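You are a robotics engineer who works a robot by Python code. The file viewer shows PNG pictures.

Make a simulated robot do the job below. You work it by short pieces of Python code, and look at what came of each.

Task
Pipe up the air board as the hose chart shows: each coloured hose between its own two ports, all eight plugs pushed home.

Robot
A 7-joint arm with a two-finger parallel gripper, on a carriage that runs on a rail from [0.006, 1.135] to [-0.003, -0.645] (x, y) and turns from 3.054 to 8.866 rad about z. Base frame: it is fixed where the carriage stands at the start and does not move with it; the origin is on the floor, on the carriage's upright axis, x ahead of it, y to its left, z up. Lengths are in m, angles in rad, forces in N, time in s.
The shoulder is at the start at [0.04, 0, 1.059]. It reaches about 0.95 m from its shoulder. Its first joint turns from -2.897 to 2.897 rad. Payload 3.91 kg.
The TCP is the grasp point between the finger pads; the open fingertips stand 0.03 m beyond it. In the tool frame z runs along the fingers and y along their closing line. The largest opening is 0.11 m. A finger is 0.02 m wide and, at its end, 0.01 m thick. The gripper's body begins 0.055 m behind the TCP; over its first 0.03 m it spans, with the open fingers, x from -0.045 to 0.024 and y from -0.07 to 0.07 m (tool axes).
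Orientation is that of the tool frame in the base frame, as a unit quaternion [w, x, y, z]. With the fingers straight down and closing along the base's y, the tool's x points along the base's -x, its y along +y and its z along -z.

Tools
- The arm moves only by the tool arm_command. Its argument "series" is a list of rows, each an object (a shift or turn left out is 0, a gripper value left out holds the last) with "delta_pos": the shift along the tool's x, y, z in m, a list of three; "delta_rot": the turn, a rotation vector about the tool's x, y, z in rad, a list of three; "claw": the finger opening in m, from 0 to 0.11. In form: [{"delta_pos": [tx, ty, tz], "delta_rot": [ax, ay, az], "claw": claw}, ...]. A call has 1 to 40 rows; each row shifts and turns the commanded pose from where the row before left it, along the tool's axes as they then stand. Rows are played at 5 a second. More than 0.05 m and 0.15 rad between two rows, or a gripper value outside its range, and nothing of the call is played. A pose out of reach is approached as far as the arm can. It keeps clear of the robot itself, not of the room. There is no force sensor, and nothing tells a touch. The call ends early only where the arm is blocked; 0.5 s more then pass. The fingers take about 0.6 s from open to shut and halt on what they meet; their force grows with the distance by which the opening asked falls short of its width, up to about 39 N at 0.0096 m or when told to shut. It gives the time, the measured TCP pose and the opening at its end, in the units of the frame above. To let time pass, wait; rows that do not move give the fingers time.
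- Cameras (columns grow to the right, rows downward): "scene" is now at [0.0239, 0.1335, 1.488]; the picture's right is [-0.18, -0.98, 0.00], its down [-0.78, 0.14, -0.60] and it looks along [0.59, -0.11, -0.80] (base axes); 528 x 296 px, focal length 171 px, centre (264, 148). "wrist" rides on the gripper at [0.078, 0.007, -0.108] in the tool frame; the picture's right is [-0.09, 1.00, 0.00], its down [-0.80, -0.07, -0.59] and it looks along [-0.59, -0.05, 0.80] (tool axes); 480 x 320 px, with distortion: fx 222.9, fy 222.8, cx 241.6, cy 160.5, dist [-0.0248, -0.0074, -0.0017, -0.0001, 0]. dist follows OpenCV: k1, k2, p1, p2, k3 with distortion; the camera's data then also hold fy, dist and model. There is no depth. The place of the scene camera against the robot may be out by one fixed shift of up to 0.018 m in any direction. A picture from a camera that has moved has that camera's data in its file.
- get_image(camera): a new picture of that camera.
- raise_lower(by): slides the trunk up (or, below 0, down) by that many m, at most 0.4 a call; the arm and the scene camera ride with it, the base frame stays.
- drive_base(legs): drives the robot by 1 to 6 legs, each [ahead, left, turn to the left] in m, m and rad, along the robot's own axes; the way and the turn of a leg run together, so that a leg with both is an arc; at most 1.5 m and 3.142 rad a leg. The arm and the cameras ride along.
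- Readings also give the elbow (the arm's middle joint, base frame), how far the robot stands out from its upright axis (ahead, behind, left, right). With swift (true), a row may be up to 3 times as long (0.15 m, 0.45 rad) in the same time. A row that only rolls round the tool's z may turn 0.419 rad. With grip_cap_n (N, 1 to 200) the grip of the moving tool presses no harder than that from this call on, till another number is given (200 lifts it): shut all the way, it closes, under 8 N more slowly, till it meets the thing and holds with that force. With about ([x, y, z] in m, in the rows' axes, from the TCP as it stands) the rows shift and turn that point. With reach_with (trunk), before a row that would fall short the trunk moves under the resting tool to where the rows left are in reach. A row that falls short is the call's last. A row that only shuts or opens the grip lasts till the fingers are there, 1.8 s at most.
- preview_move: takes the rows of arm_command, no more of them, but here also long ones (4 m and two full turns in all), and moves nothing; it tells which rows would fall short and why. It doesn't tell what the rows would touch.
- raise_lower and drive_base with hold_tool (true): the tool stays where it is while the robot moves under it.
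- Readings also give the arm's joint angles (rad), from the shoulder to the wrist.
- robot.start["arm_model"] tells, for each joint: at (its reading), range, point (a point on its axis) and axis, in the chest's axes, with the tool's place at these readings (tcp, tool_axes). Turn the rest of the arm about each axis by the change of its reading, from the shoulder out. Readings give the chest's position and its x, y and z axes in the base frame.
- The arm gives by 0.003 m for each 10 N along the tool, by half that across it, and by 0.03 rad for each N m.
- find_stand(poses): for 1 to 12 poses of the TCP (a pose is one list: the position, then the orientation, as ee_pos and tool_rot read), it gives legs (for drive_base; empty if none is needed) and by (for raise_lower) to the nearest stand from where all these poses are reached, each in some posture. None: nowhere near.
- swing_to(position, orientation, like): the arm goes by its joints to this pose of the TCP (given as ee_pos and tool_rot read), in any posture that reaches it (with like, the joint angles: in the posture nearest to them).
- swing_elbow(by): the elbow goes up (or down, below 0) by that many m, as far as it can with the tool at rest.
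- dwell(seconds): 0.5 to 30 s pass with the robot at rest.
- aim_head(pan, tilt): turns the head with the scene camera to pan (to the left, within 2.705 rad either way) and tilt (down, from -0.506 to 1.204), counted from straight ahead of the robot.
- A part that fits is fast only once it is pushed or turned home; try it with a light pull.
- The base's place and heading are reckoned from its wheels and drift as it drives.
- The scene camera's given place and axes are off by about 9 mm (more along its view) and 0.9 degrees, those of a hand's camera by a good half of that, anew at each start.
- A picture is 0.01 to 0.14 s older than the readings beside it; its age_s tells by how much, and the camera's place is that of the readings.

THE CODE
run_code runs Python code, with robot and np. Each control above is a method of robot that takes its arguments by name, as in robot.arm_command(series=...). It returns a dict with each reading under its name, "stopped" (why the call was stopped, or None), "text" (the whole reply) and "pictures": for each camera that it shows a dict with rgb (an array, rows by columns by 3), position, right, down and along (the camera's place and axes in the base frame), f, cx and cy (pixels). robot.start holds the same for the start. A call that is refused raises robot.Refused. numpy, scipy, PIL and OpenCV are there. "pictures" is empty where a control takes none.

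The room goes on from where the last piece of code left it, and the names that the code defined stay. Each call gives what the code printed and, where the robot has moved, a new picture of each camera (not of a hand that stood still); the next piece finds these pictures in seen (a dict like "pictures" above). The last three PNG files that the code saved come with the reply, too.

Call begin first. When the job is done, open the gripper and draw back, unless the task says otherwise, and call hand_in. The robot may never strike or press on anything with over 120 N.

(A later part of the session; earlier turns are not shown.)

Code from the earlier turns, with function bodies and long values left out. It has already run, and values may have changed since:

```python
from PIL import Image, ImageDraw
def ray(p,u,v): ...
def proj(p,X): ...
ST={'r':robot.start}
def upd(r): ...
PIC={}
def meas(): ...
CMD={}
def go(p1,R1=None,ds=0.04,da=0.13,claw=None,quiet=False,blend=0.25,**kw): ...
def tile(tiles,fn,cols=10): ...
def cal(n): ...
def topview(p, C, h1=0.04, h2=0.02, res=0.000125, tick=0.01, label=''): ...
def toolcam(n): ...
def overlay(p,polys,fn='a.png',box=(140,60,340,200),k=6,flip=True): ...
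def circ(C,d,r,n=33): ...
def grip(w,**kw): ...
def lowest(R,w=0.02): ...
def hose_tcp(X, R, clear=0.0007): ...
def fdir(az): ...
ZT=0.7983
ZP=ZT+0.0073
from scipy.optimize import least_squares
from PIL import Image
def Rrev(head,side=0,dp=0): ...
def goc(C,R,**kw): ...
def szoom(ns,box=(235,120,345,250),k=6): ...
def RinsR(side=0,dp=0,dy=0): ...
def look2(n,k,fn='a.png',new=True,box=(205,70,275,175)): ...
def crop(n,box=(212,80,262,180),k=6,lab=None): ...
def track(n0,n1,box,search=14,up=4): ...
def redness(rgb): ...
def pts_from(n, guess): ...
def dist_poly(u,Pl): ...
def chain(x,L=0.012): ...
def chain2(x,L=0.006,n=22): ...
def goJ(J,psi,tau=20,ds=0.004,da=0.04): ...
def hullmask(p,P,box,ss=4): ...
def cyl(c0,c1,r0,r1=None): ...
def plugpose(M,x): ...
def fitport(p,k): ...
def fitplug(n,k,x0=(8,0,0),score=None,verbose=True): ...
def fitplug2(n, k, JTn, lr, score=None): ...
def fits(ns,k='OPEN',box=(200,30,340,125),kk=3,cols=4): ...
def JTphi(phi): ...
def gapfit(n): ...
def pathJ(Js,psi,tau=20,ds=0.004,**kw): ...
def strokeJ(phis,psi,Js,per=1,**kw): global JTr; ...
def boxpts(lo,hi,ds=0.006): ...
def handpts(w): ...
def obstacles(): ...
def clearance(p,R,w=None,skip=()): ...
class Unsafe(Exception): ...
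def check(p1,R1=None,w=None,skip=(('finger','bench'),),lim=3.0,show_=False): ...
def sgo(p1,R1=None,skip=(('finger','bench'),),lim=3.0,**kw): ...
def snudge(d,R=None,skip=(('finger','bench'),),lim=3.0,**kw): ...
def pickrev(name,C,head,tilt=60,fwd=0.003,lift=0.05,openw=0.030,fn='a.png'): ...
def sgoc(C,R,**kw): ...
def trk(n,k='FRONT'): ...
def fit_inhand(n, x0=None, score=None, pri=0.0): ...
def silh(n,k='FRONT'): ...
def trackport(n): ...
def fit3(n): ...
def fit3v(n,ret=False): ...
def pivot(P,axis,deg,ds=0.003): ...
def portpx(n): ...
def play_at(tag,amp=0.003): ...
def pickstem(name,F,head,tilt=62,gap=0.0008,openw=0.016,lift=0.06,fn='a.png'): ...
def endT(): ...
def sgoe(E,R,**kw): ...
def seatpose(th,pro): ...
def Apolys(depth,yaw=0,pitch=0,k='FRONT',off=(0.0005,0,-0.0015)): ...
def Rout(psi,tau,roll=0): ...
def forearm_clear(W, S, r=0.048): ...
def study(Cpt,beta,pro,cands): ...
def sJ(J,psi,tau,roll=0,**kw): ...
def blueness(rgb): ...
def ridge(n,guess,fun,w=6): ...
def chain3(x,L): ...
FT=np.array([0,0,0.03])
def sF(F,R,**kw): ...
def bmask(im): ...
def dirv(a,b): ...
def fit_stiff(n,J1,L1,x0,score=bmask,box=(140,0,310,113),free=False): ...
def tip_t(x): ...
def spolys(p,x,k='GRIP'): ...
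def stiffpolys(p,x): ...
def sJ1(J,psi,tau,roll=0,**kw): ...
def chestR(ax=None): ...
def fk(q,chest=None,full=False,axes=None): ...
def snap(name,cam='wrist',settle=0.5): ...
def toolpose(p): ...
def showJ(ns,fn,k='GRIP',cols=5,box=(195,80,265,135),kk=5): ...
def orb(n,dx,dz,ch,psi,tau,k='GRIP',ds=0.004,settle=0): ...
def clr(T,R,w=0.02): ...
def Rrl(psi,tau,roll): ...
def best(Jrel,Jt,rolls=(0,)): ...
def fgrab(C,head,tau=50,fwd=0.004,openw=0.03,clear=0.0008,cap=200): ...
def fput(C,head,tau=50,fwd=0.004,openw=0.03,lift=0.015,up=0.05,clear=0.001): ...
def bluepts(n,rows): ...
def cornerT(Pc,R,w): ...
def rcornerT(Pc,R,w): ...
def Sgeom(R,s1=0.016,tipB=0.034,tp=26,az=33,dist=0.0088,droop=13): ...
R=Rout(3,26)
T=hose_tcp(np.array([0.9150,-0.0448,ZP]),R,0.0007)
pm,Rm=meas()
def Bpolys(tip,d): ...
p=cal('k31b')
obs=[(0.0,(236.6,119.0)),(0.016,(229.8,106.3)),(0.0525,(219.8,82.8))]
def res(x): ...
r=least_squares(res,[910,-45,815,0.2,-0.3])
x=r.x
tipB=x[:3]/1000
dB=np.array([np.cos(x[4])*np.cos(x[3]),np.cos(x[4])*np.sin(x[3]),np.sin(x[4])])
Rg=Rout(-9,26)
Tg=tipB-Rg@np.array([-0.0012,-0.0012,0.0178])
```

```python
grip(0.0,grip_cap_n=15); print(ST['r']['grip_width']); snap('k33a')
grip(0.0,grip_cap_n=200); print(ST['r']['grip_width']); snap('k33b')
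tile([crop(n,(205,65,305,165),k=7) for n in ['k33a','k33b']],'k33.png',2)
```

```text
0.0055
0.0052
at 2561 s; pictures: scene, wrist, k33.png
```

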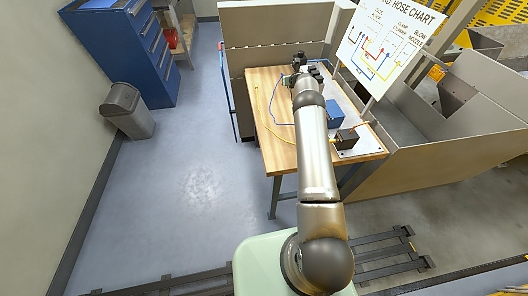

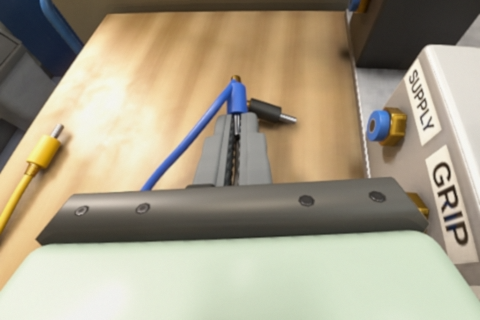

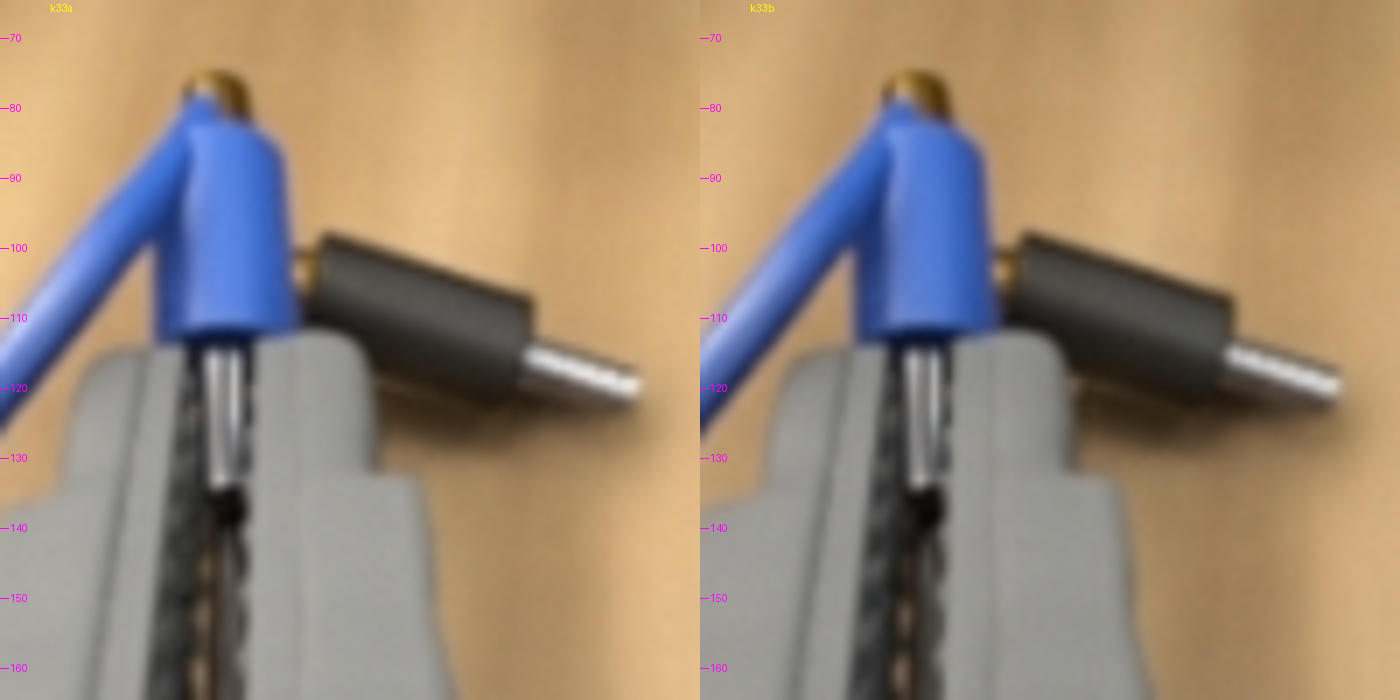

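```python
def fitB(n,vt,vs,vf,ve,x0=(0,18,26)):
    p=toolcam(n)
    def mod(x):
        d=np.array([np.sin(np.radians(x[2])),0,np.cos(np.radians(x[2]))]); return np.array([x[0],-0.5,x[1]])/1000,d
    def res(x):
        t,d=mod(x); nn=np.array([d[2],0,-d[0]])
        P=[t+nn*0.003,t+d*0.016+nn*0.00735,t+d*0.042+nn*0.00735,t+d*0.0525+nn*0.0032]
        return proj(p,np.array(P))[:,1]-np.array([vt,vs,vf,ve])
    r=least_squares(res,x0); print('B tip',r.x[:2].round(1),'pitch',r.x[2].round(1),r.fun.round(2), 'sd',np.sqrt(np.diag(np.linalg.inv(r.jac.T@r.jac))).round(1)*0.3); return mod(r.x)
tB,dB_=fitB('k33b',134.0,111.6,81.9,74.4)
# black plug: tip on the bench, fit from stem tip, body front and rear centres
p=cal('k33b')
obs=[(0.0,(296.0,120.0)),(0.016,(278.2,114.8)),(0.042,(248.5,105.3))]
def res(x):
    tip=x[:3]/1000; d=np.array([np.cos(x[4])*np.cos(x[3]),np.cos(x[4])*np.sin(x[3]),np.sin(x[4])])
    o=np.concatenate([proj(p,tip+d*s)[0]-uv for s,uv in obs])
    low=min((tip+d*0.016)[2]-0.00735*np.cos(x[4]),tip[2]-0.003*np.cos(x[4]))
    return np.r_[o,(low-ZT)*3000,(p['Rt'].T@(tip+d*0.05-p['t']))[1]*500]
r=least_squares(res,[965,-85,801,1.7,0.4]); x=r.x; print(x[:3].round(1),np.degrees(x[3:]).round(1),r.fun.round(2))
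tipA=x[:3]/1000; dA=np.array([np.cos(x[4])*np.cos(x[3]),np.cos(x[4])*np.sin(x[3]),np.sin(x[4])])
print('J0 tool',(p['Rt'].T@(tipA+dA*0.05-p['t'])*1000).round(1))
overlay(p,Bpolys(tipA,dA)+Bpolys(p['t']+p['Rt']@tB,p['Rt']@dB_),'k33o.png',box=(205,65,305,145),k=10,flip=False)
```

```text
B tip [-8.9 33.2] pitch 35.1 [ 0.01 -0.03  0.04 -0.02] sd [1.71 3.36 1.59]
[958.7 -84.9 801.2] [84.5 15.2] [-0.02  0.18  0.03 -0.14  0.43  0.29 -0.09  0.61]
J0 tool [ 2.1  1.2 68.8]
at 2561 s; pictures: k33o.png
```

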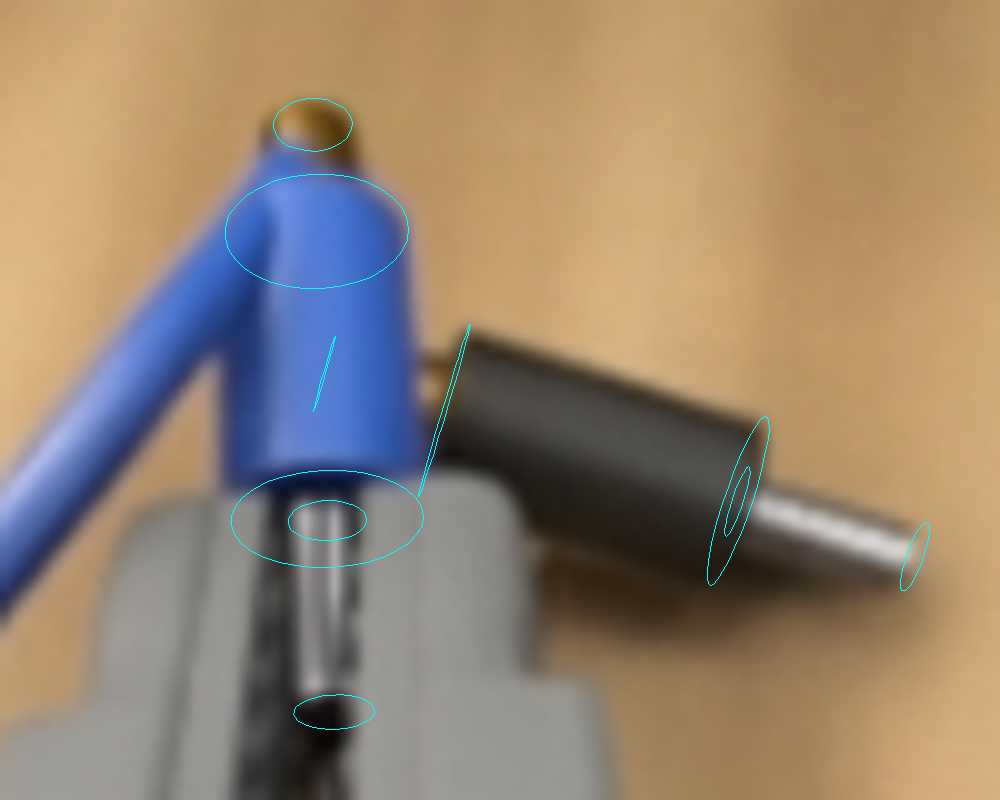

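```python
fitB('k28a',140.3,117.6,89.3,83.2)
p=toolcam('k28a')
def vs_(t,pitch):
    d=np.array([np.sin(np.radians(pitch)),0,np.cos(np.radians(pitch))]); t=np.array([t[0],-0.5,t[1]])/1000; nn=np.array([d[2],0,-d[0]])
    return proj(p,np.array([t+nn*0.003,t+d*0.016+nn*0.00735,t+d*0.042+nn*0.00735,t+d*0.0525+nn*0.0032]))[:,1].round(1)
print('k28a nominal',vs_((-7.9,19.6),26),'obs 140.3 117.6 89.3 83.2')
print('corner',proj(p,[[0.01,0.003,0.03],[-0.01,0.003,0.03]]).round(1))
for t,pi in [((-4.5,20),31),((-4.5,21),28),((-5,22),30),((-4,21),26)]: print(t,pi,vs_(t,pi),'obs 134.0 111.6 81.9 74.4')
```

```text
B tip [-8.1 22.5] pitch 27.5 [ 0.04 -0.09  0.11 -0.07] sd [1.89 3.42 1.47]
k28a nominal [142.3 119.3  91.4  85.3] obs 140.3 117.6 89.3 83.2
corner [[240.4 113.7]
 [242.7 139. ]]
(-4.5, 20) 31 [138.  114.   83.7  76.6] obs 134.0 111.6 81.9 74.4
(-4.5, 21) 28 [137.  113.7  85.   78.7] obs 134.0 111.6 81.9 74.4
(-5, 22) 30 [137.  113.5  84.1  77.3] obs 134.0 111.6 81.9 74.4
(-4, 21) 26 [136.2 113.2  85.6  79.8] obs 134.0 111.6 81.9 74.4
at 2561 s; pictures: none, as the robot has not moved
```

```python
grip(0.0,grip_cap_n=4)
R=Rout(0,26); T=hose_tcp(np.array([0.915,-0.035,ZP]),R,0.0035)
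go(T+[0,0,0.012],R,ds=0.005,da=0.05,quiet=True); go(T,R,ds=0.003,quiet=True); snap('k34a')
grip(0.013,grip_cap_n=4); snap('k34b')
tile([crop(n,(205,65,305,165),k=7) for n in ['k34a','k34b']],'k34.png',2)
topview(cal('k34b'),[0.935,-0.035,ZP],0.045,0.025,res=0.0001,tick=0.005).save('k34t.png')
print(meas()[0]+meas()[1]@np.array([-0.01,0,0.03]))
```

```text
[ 0.9153 -0.0356  0.8022]
at 2566 s; pictures: scene, wrist, k34.png, k34t.png
```

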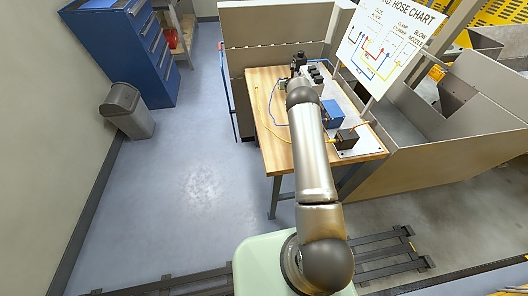

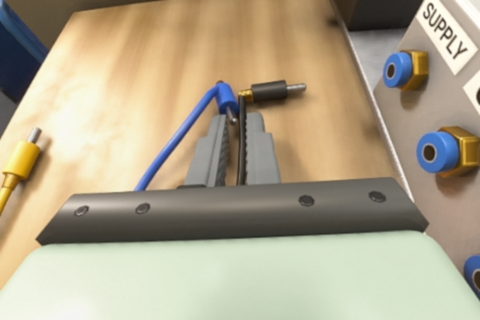

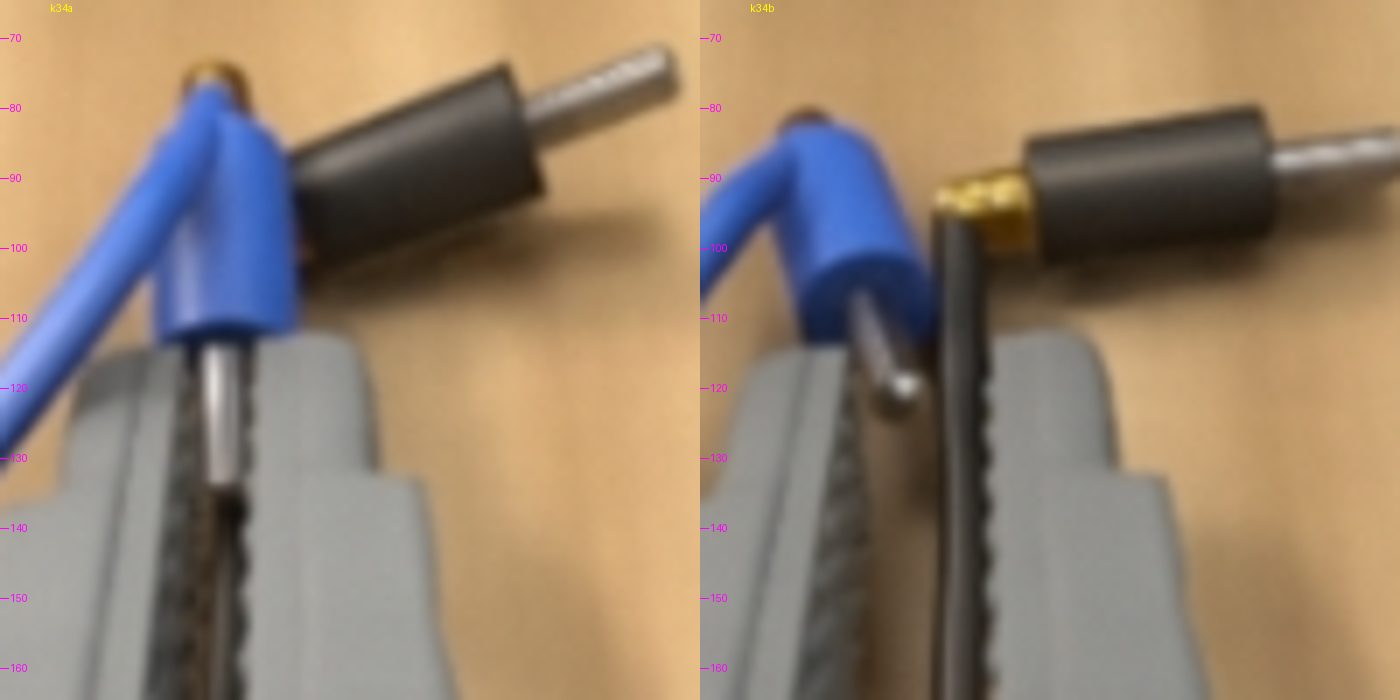

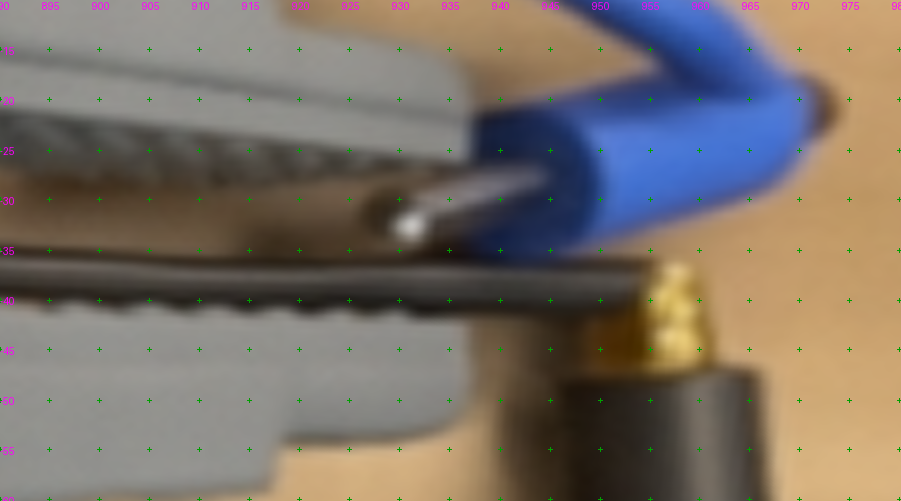

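```python
T=hose_tcp(np.array([0.882,-0.0385,ZP]),R,0.0010)
go(CMD['p']+[-0.012,0,0.001],ds=0.004,quiet=True); go(T+[0,0,0.003],R,ds=0.008,quiet=True); go(T,R,ds=0.002,quiet=True)
grip(0.0,grip_cap_n=20); print(ST['r']['grip_width'])
go(T+[0.020,-0.001,0.0005],R,ds=0.004,quiet=True); grip(0.014); snap('k35')
topview(cal('k35'),[0.94,-0.035,ZP],0.05,0.025,res=0.0001,tick=0.005).save('k35t.png')
crop('k35',(200,50,300,150),k=8).save('k35.png')
print(meas()[0]+meas()[1]@np.array([-0.01,0,0.03]))
```

```text
0.0053
[ 0.9016 -0.0394  0.7999]
at 2572 s; pictures: scene, wrist, k35t.png, k35.png
```

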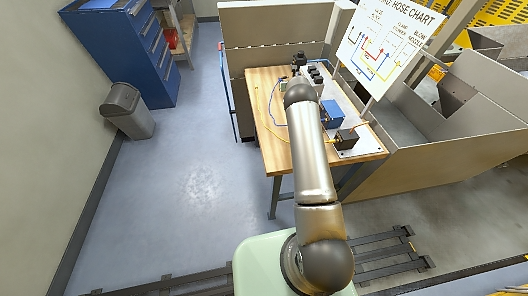

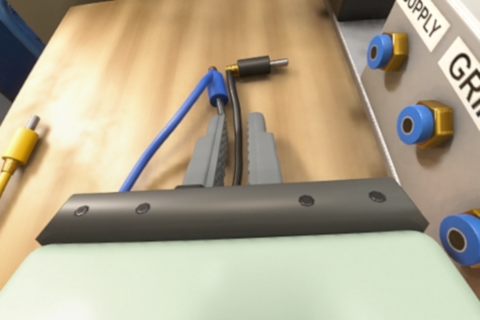

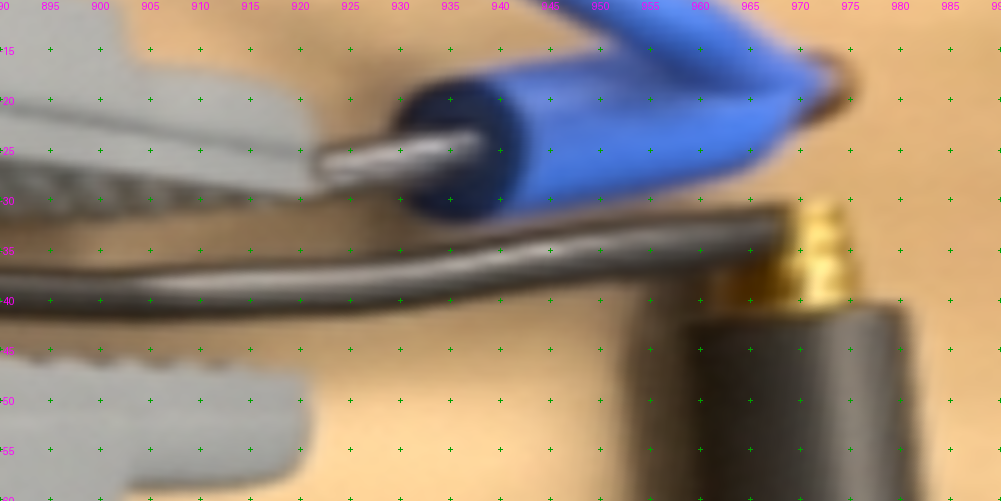

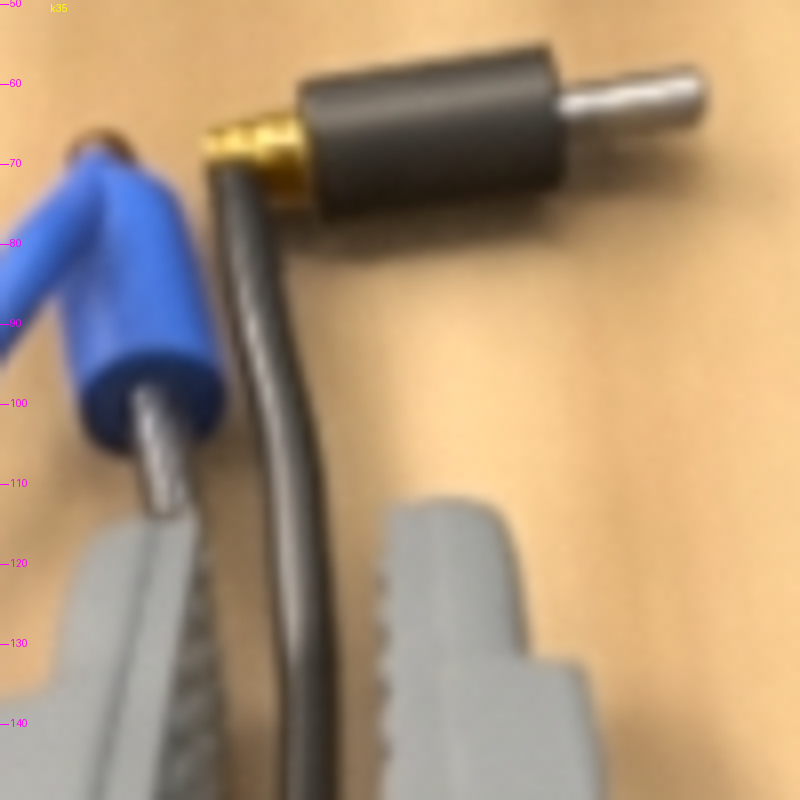

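```python
R=Rout(-8,26); T=hose_tcp(np.array([0.9245,-0.0342,ZP]),R,0.0010); print(clearance(T,R,0.026)[:4])
go(T-fdir(8)*0.024+[0,0,0.0075],R,ds=0.005,da=0.05,claw=0.026,quiet=True)
go(T-fdir(8)*0.008+[0,0,0.0015],R,ds=0.005,quiet=True); go(T,R,ds=0.002,quiet=True); snap('k36a')
print(meas()[0]+meas()[1]@np.array([-0.01,0,0.03]))
topview(cal('k36a'),[0.945,-0.03,ZP],0.04,0.022,res=0.0001,tick=0.005).save('k36t.png')
grip(0.0,grip_cap_n=4); snap('k36b'); print(ST['r']['grip_width'])
tile([crop(n,(205,65,305,165),k=7) for n in ['k36a','k36b']],'k36.png',2)
```

```text
[(1.0, 'finger', 'bench'), (6.8, 'body', 'bench'), (12.6, 'body', 'cOPEN'), (19.7, 'body', 'cGRIP')]
[ 0.9232 -0.0346  0.7999]
0.0125
at 2583 s; pictures: scene, wrist, k36t.png, k36.png
```

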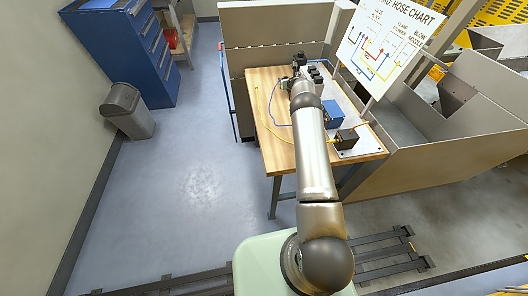

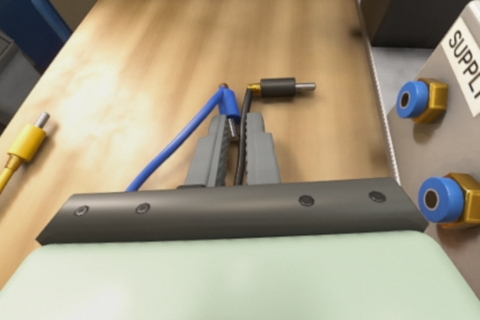

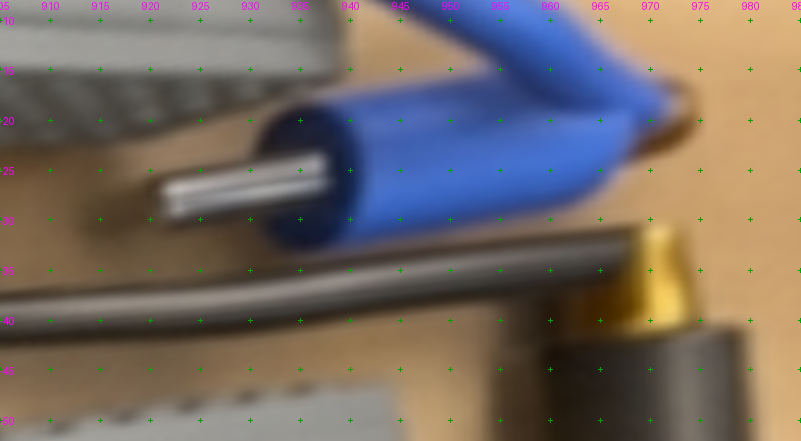

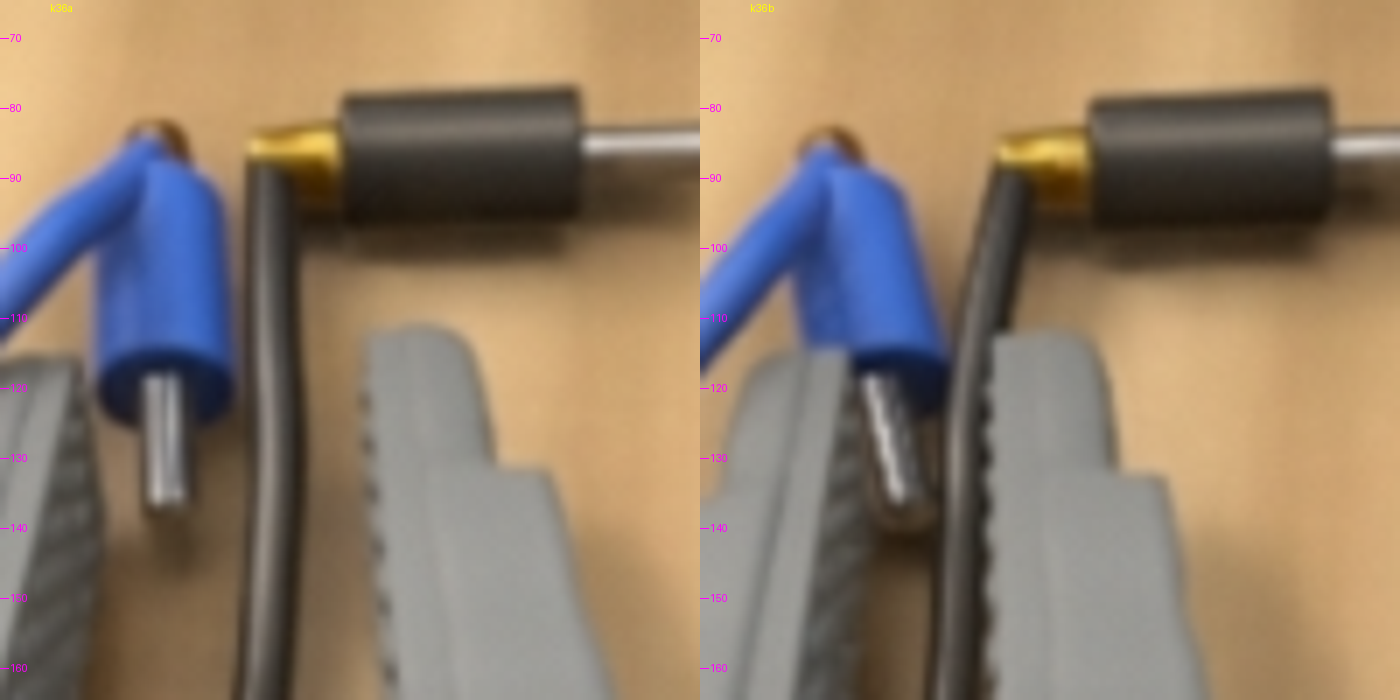

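```python
ns=[]
for c in (8,14,22):
    grip(0.0,grip_cap_n=c); n='k37_%d'%c; snap(n); ns.append(n); print(c,ST['r']['grip_width'])
    if ST['r']['grip_width']<0.0065: break
tile([crop(n,(205,65,285,165),k=6) for n in ns],'k37.png',3)
```

```text
8 0.0125
14 0.0111
22 0.0106
at 2591 s; pictures: scene, wrist, k37.png
```

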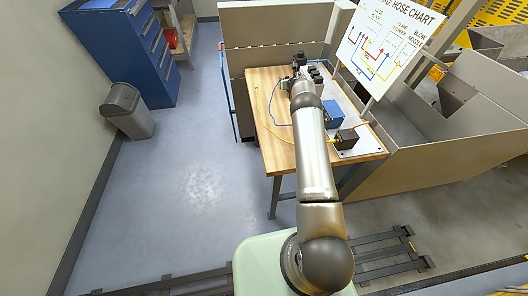

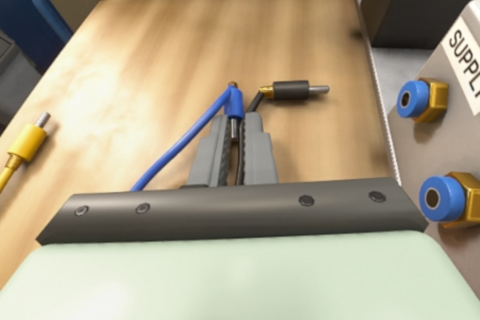

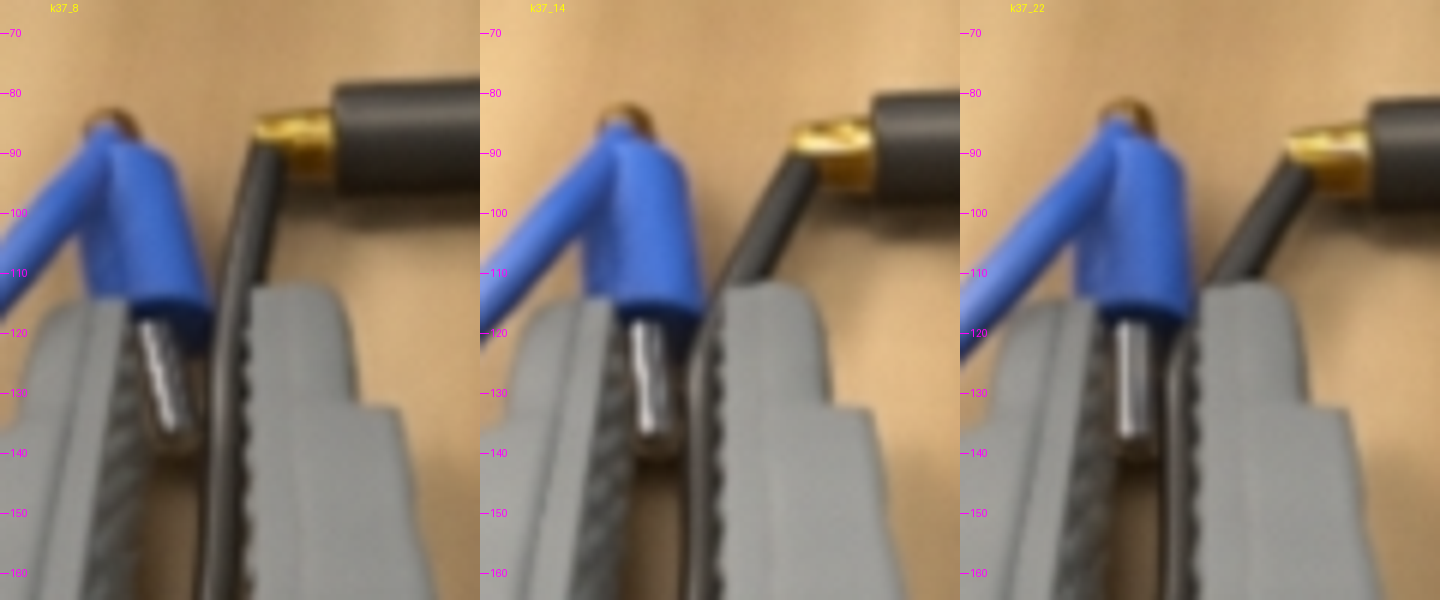

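```python
grip(0.0,grip_cap_n=8); grip(0.0,grip_cap_n=3); grip(0.018,grip_cap_n=3); snap('k38a')
go(CMD['p']-fdir(8)*0.018+[0,0,0.001],ds=0.004,quiet=True)
R=Rout(-3,26); T=hose_tcp(np.array([0.893,-0.0410,ZP]),R,0.0010)
go(T,R,ds=0.004,da=0.05,quiet=True); snap('k38b'); grip(0.0,grip_cap_n=20); print(ST['r']['grip_width'])
R=Rout(4,26); T=hose_tcp(np.array([0.890,-0.050,ZP]),R,0.0015); sgo(T,R,ds=0.003,da=0.04,lim=1); grip(0.014)
sgo(T+[-0.01,0,0.02],R,ds=0.008,lim=1); sF([0.885,-0.028,0.83],Rout(-5,30),claw=0.05); snap('k38')
topview(cal('k38'),[0.935,-0.035,ZP],0.055,0.035,res=0.0001,tick=0.005).save('k38t.png')
```

```text
0.0053
at 2604 s; pictures: scene, wrist, k38t.png
```

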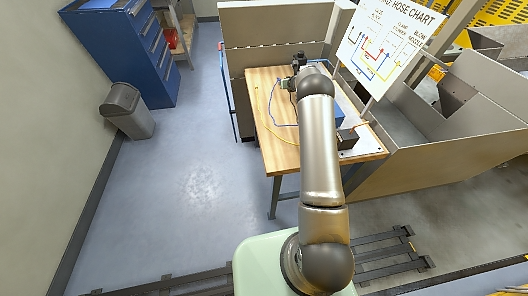

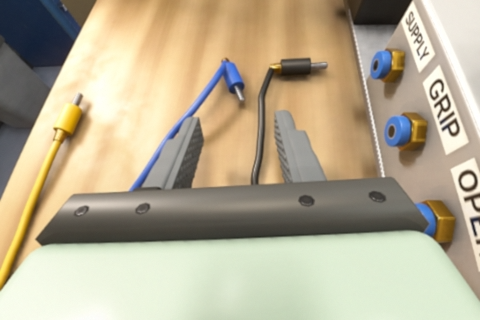

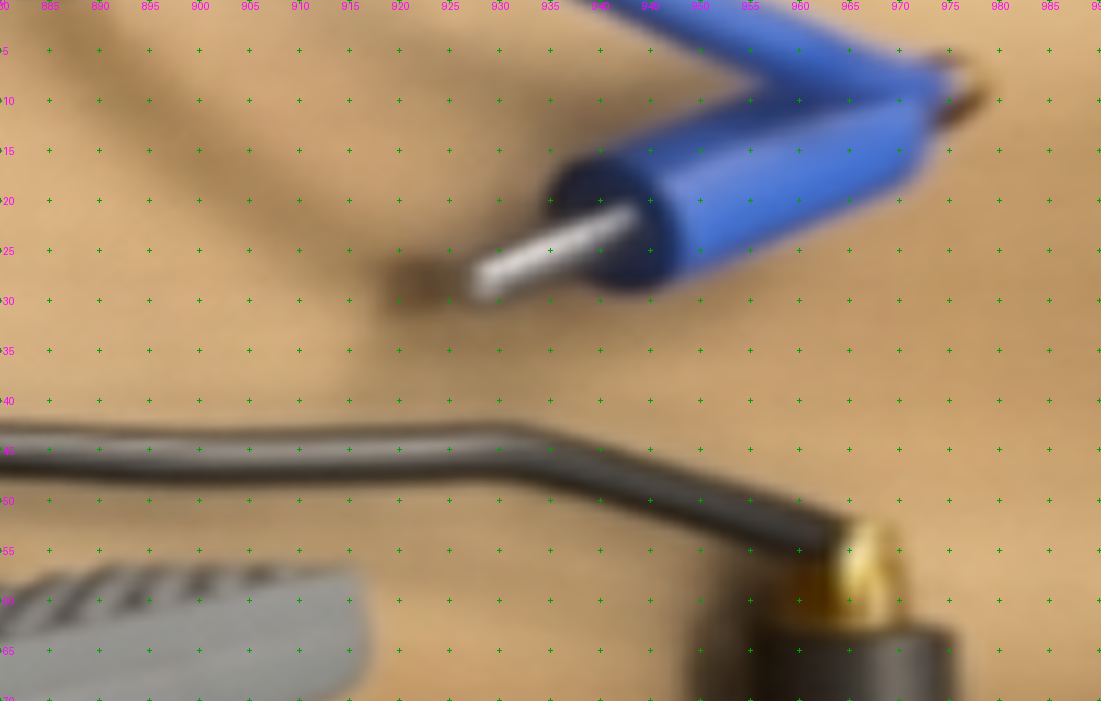

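```python
J0w=np.array([0.9655,-0.0548,ZP]); hd=-16.5; f=fdir(hd)
R=Rout(-hd,26); Cn=J0w-f*(0.030+0.0020)+[0,-0.001,0]; T=hose_tcp(Cn,R,0.0010); print(clearance(T,R,0.014)[:4])
sgo(T+[0,0,0.025],R,ds=0.012,claw=0.014); sgo(T+[0,0,0.005],R,ds=0.006,lim=1); sgo(T,R,ds=0.002,lim=0.5); snap('k39a')
topview(cal('k39a'),[0.945,-0.05,ZP-0.002],0.04,0.022,res=0.0001,tick=0.005).save('k39t.png'); print(meas()[0]+meas()[1]@np.array([-0.01,0,0.03]))
```

```text
[(1.0, 'finger', 'bench'), (6.8, 'body', 'bench'), (32.7, 'wrist', 'bench'), (37.5, 'body', 'cGRIP')]
[ 0.9343 -0.0471  0.799 ]
at 2608 s; pictures: scene, wrist, k39t.png
```

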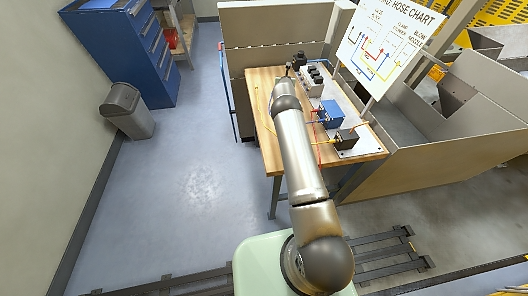

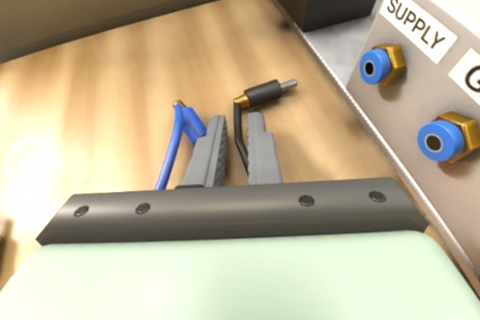

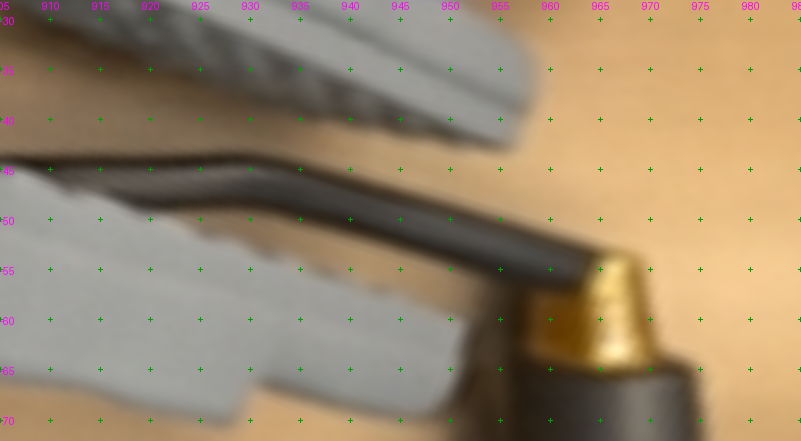

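```python
grip(0.0,grip_cap_n=200); print(ST['r']['grip_width']); snap('k40a')
sgo(T+[0,0,0.075],R,ds=0.01); snap('k40b',settle=1.5)
Fc=CMD['p']+CMD['R']@FT
sF(Fc+[0,0,0.02],Rout(16,10,-70)); snap('k40c',settle=1.5)
print(ST['r']['joint angles'])
sF(Fc+[0,0,0.02],Rout(16,10,0)); snap('k40d',settle=1.5)
tile([crop(n,(205,65,275,150),k=6) for n in ['k40a','k40b','k40c','k40d']],'k40.png',4)
```

```text
0.0051
[-0.332, 1.581, -1.539, 1.011, 2.759, 0.408, 0.682]
at 2626 s; pictures: scene, wrist, k40.png
```

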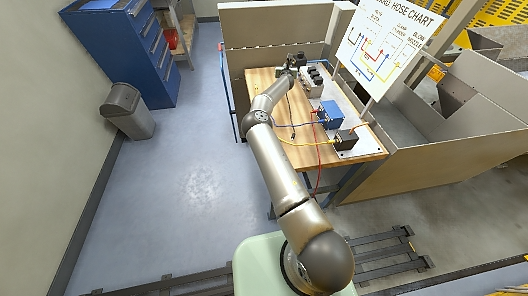

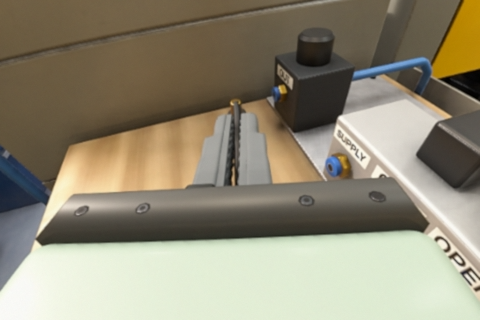

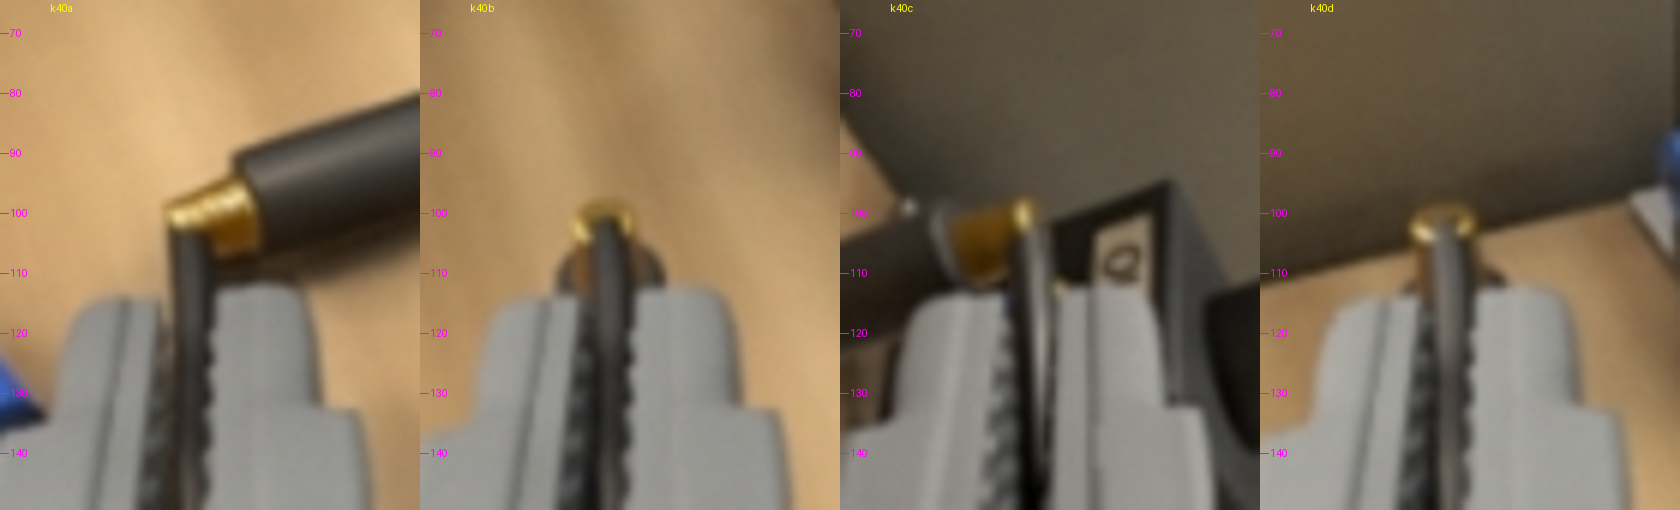

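```python
print(ST['r']['elbow'],ST['r']['joint angles'])
JL=np.array([0.0075,0.0,0.056])
def sJL(J,psi,tau,roll=0,**kw):
    R=Rout(psi,tau,roll); kw.setdefault('ds',0.01); kw.setdefault('da',0.08); return sgo(np.array(J)-R@JL,R,**kw)
sJL([0.968,-0.088,0.875],12,27); upd(robot.dwell(seconds=1.0))
tp=np.array([0.968,-0.088,ZT+0.002])
for th,psi in [(0,12),(12,11),(30,8),(50,5),(68,2),(80,0)]:
    sJL(tp+0.049*np.array([0,np.sin(np.radians(th)),np.cos(np.radians(th))]),psi,27,ds=0.008,lim=1)
R=Rout(0,27); T=CMD['p'].copy(); T[2]=ZT+0.002-lowest(R); sgo(T,R,ds=0.003,lim=1)
grip(0.014); sgo(T+[-0.005,0,0.02],R,ds=0.008,lim=1); sF([0.885,-0.028,0.83],Rout(-5,30),claw=0.05); snap('k41')
print(ST['r']['elbow'],ST['r']['joint angles'])
topview(cal('k41'),[0.935,-0.025,ZP],0.055,0.04,res=0.0001,tick=0.005).save('k41t.png')
```

```text
[0.4122, 0.2007, 1.0035] [-0.305, 1.44, -1.255, 1.011, 2.871, 0.353, 1.491]
[0.397, 0.1161, 1.0978] [-0.058, 1.122, -0.632, 1.147, 2.018, 0.59, 1.438]
at 2642 s; pictures: scene, wrist, k41t.png
```

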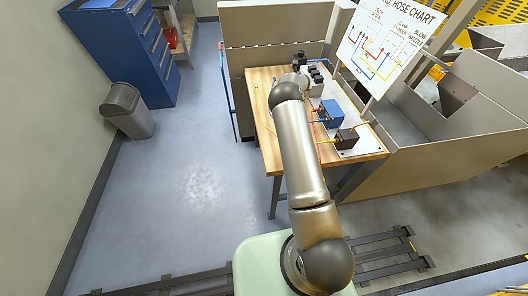

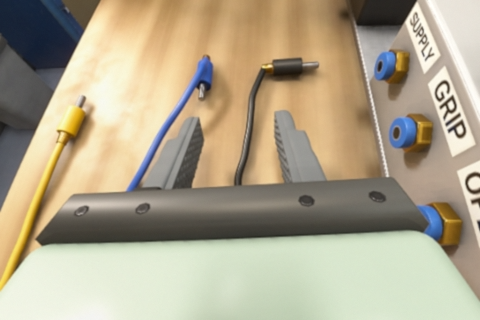

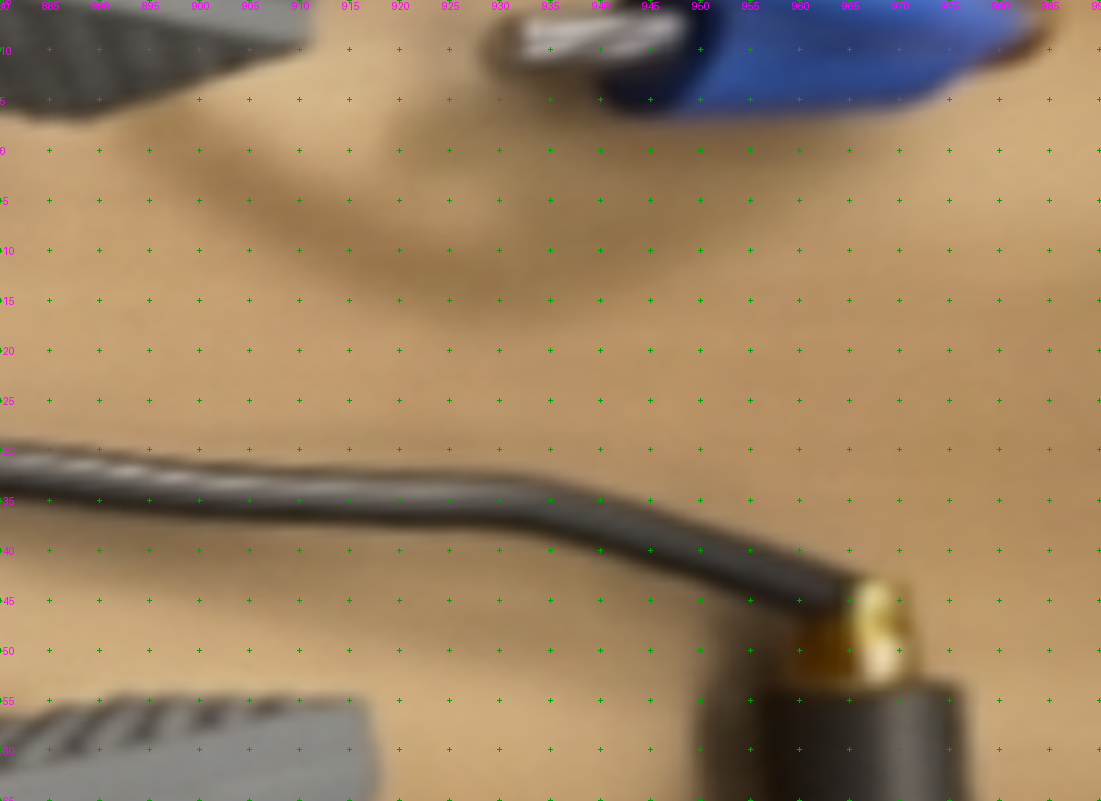

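```python
sF([0.895,0.008,0.825],Rout(-3,27),claw=0.05); snap('k42')
sF([0.895,-0.008,0.825],Rout(-22,30),claw=0.05); snap('k43')
def gridcrop(n,box,k=10):
    im=Image.fromarray(PIC[n]['rgb']).crop(box).resize(((box[2]-box[0])*k,(box[3]-box[1])*k),Image.BICUBIC); d=ImageDraw.Draw(im)
    for v in range((box[1]+9)//10*10,box[3],10):
        d.text((0,(v-box[1]+.5)*k-5),str(v),fill=(255,0,255))
        for u in range((box[0]+9)//10*10,box[2],10):
            x,y=(u-box[0]+.5)*k,(v-box[1]+.5)*k; d.line([(x-2,y),(x+2,y)],fill=(0,200,0)); d.line([(x,y-2),(x,y+2)],fill=(0,200,0))
    for u in range((box[0]+9)//10*10,box[2],10): d.text(((u-box[0]+.5)*k-8,0),str(u),fill=(255,0,255))
    return im
tile([gridcrop(n,(195,45,275,135)) for n in ['k42','k43']],'k43.png',2)
```

```text
at 2645 s; pictures: scene, wrist, k43.png
```

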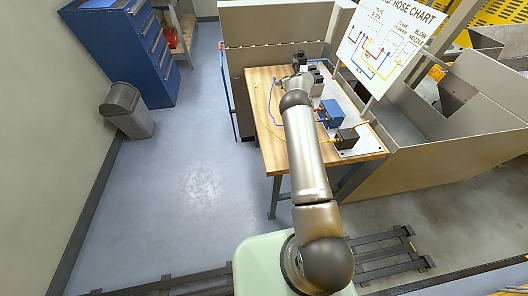

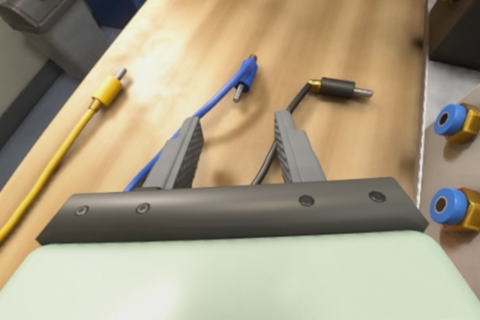

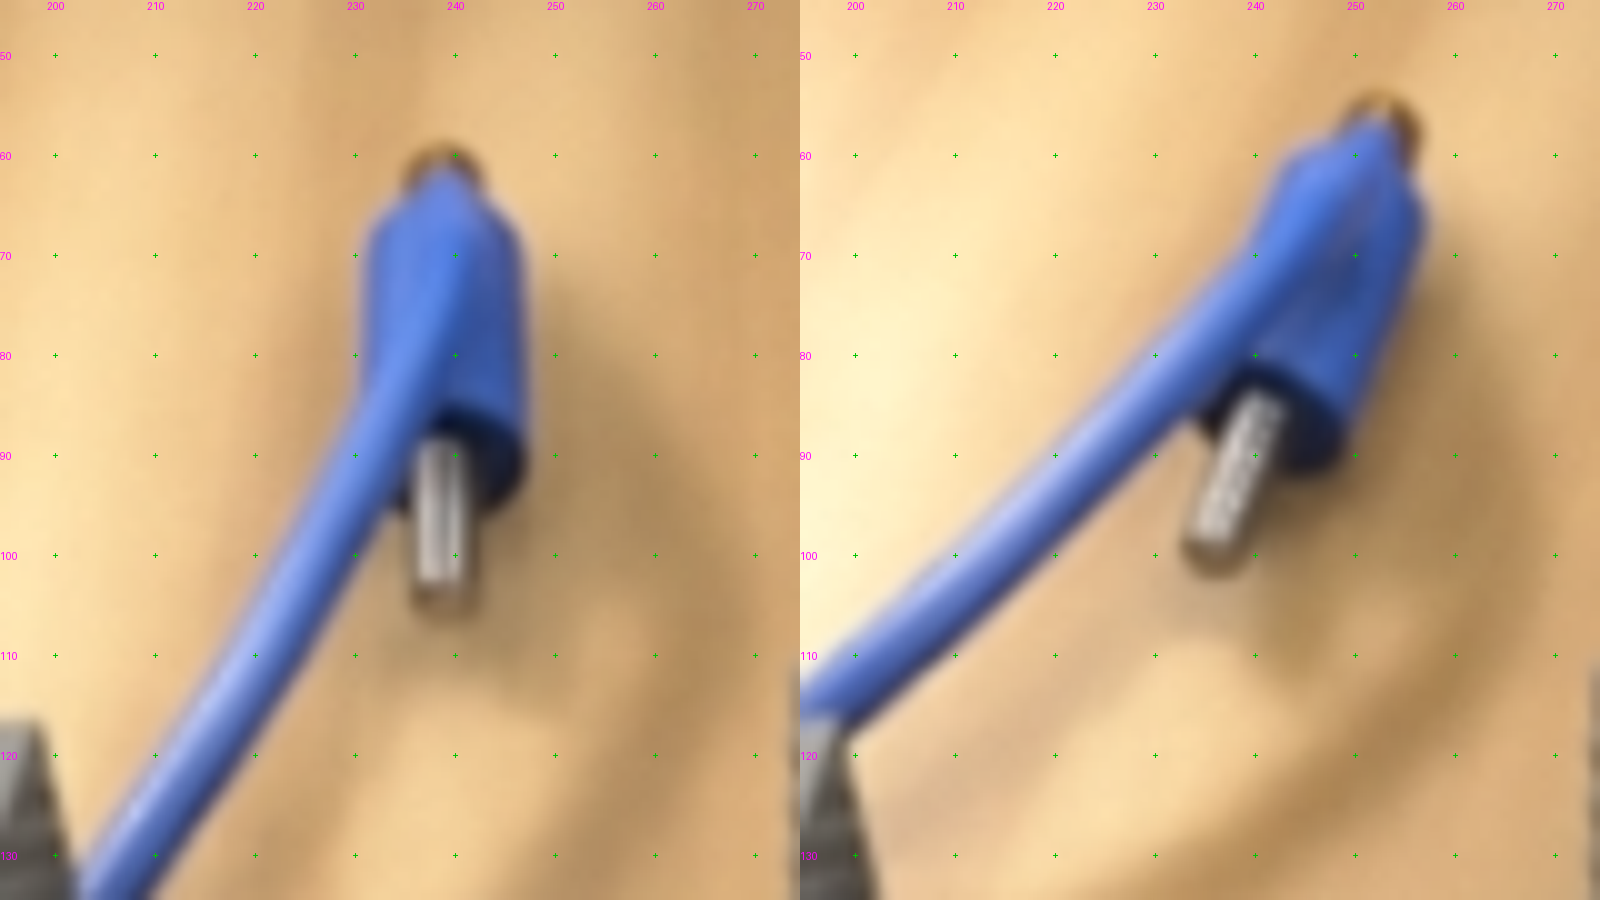

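```python
def onplane(n,u,v,z):
    o,r_=ray(cal(n),u,v); return o+r_*(z-o[2])/r_[2]
S1=onplane('k42',239,90.5,ZP); S2=onplane('k43',241.5,86.3,ZP); t1=onplane('k42',238.8,104.3,ZP); t2=onplane('k43',236,99.5,ZP); print(S1,S2,t1,t2)
Fs=(S1+S2)/2+[0,-0.001,0]; hd=14; f=fdir(hd); R=Rout(-hd,26)
T=hose_tcp(Fs-0.0078*f+[0,0.0005,0],R,0.0008); print(clearance(T,R,0.014)[:3])
sgo(T-f*0.03+[0,0,0.012],R,ds=0.012,claw=0.014,lim=1); sgo(T-f*0.018+[0,0,0.002],R,ds=0.005,lim=1); sgo(T-f*0.004,R,ds=0.004,lim=0.5); snap('k44')
topview(cal('k44'),[Fs[0]+0.005,Fs[1],ZP],0.04,0.025,res=0.0001,tick=0.005).save('k44t.png'); print(meas()[0]+meas()[1]@np.array([-0.01,0,0.03]))
```

```text
[0.9458 0.0099 0.8056] [0.9456 0.0099 0.8056] [0.9304 0.0096 0.8056] [0.9308 0.0095 0.8056]
[(0.8, 'finger', 'bench'), (6.6, 'body', 'bench'), (32.5, 'wrist', 'bench')]
[0.9353 0.0054 0.8013]
at 2649 s; pictures: scene, wrist, k44t.png
```

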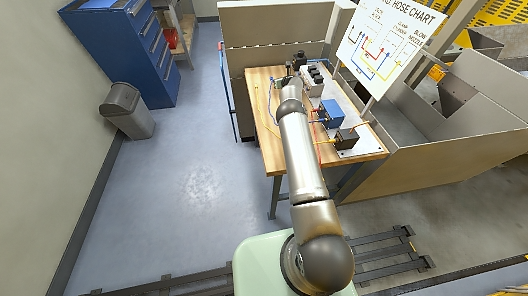

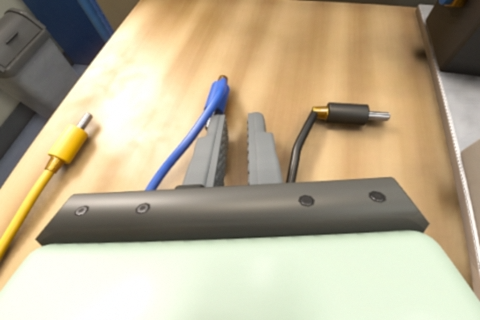

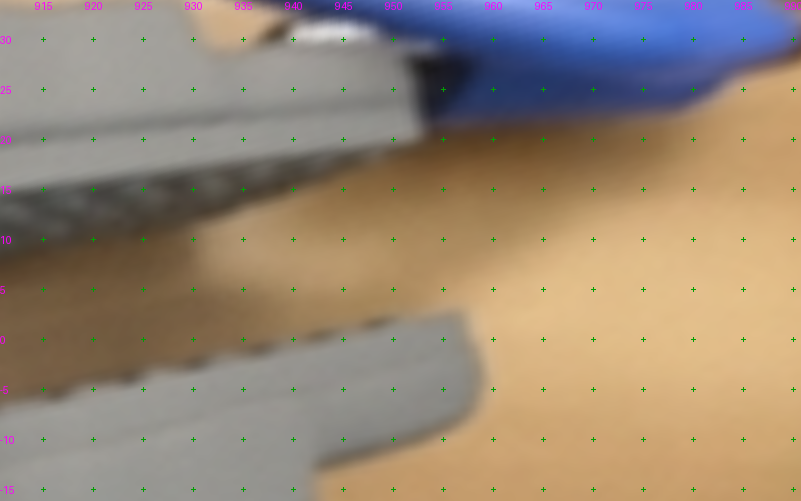

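```python
sgo(CMD['p']-f*0.02+[0,-0.01,0.012],ds=0.008,lim=0.5); sF([0.89,0.02,0.85],Rout(0,32),claw=0.06); snap('k45')
topview(cal('k45'),[0.92,0.01,ZP],0.085,0.07,res=0.00016).save('k45t.png')
```

```text
at 2652 s; pictures: scene, wrist, k45t.png
```

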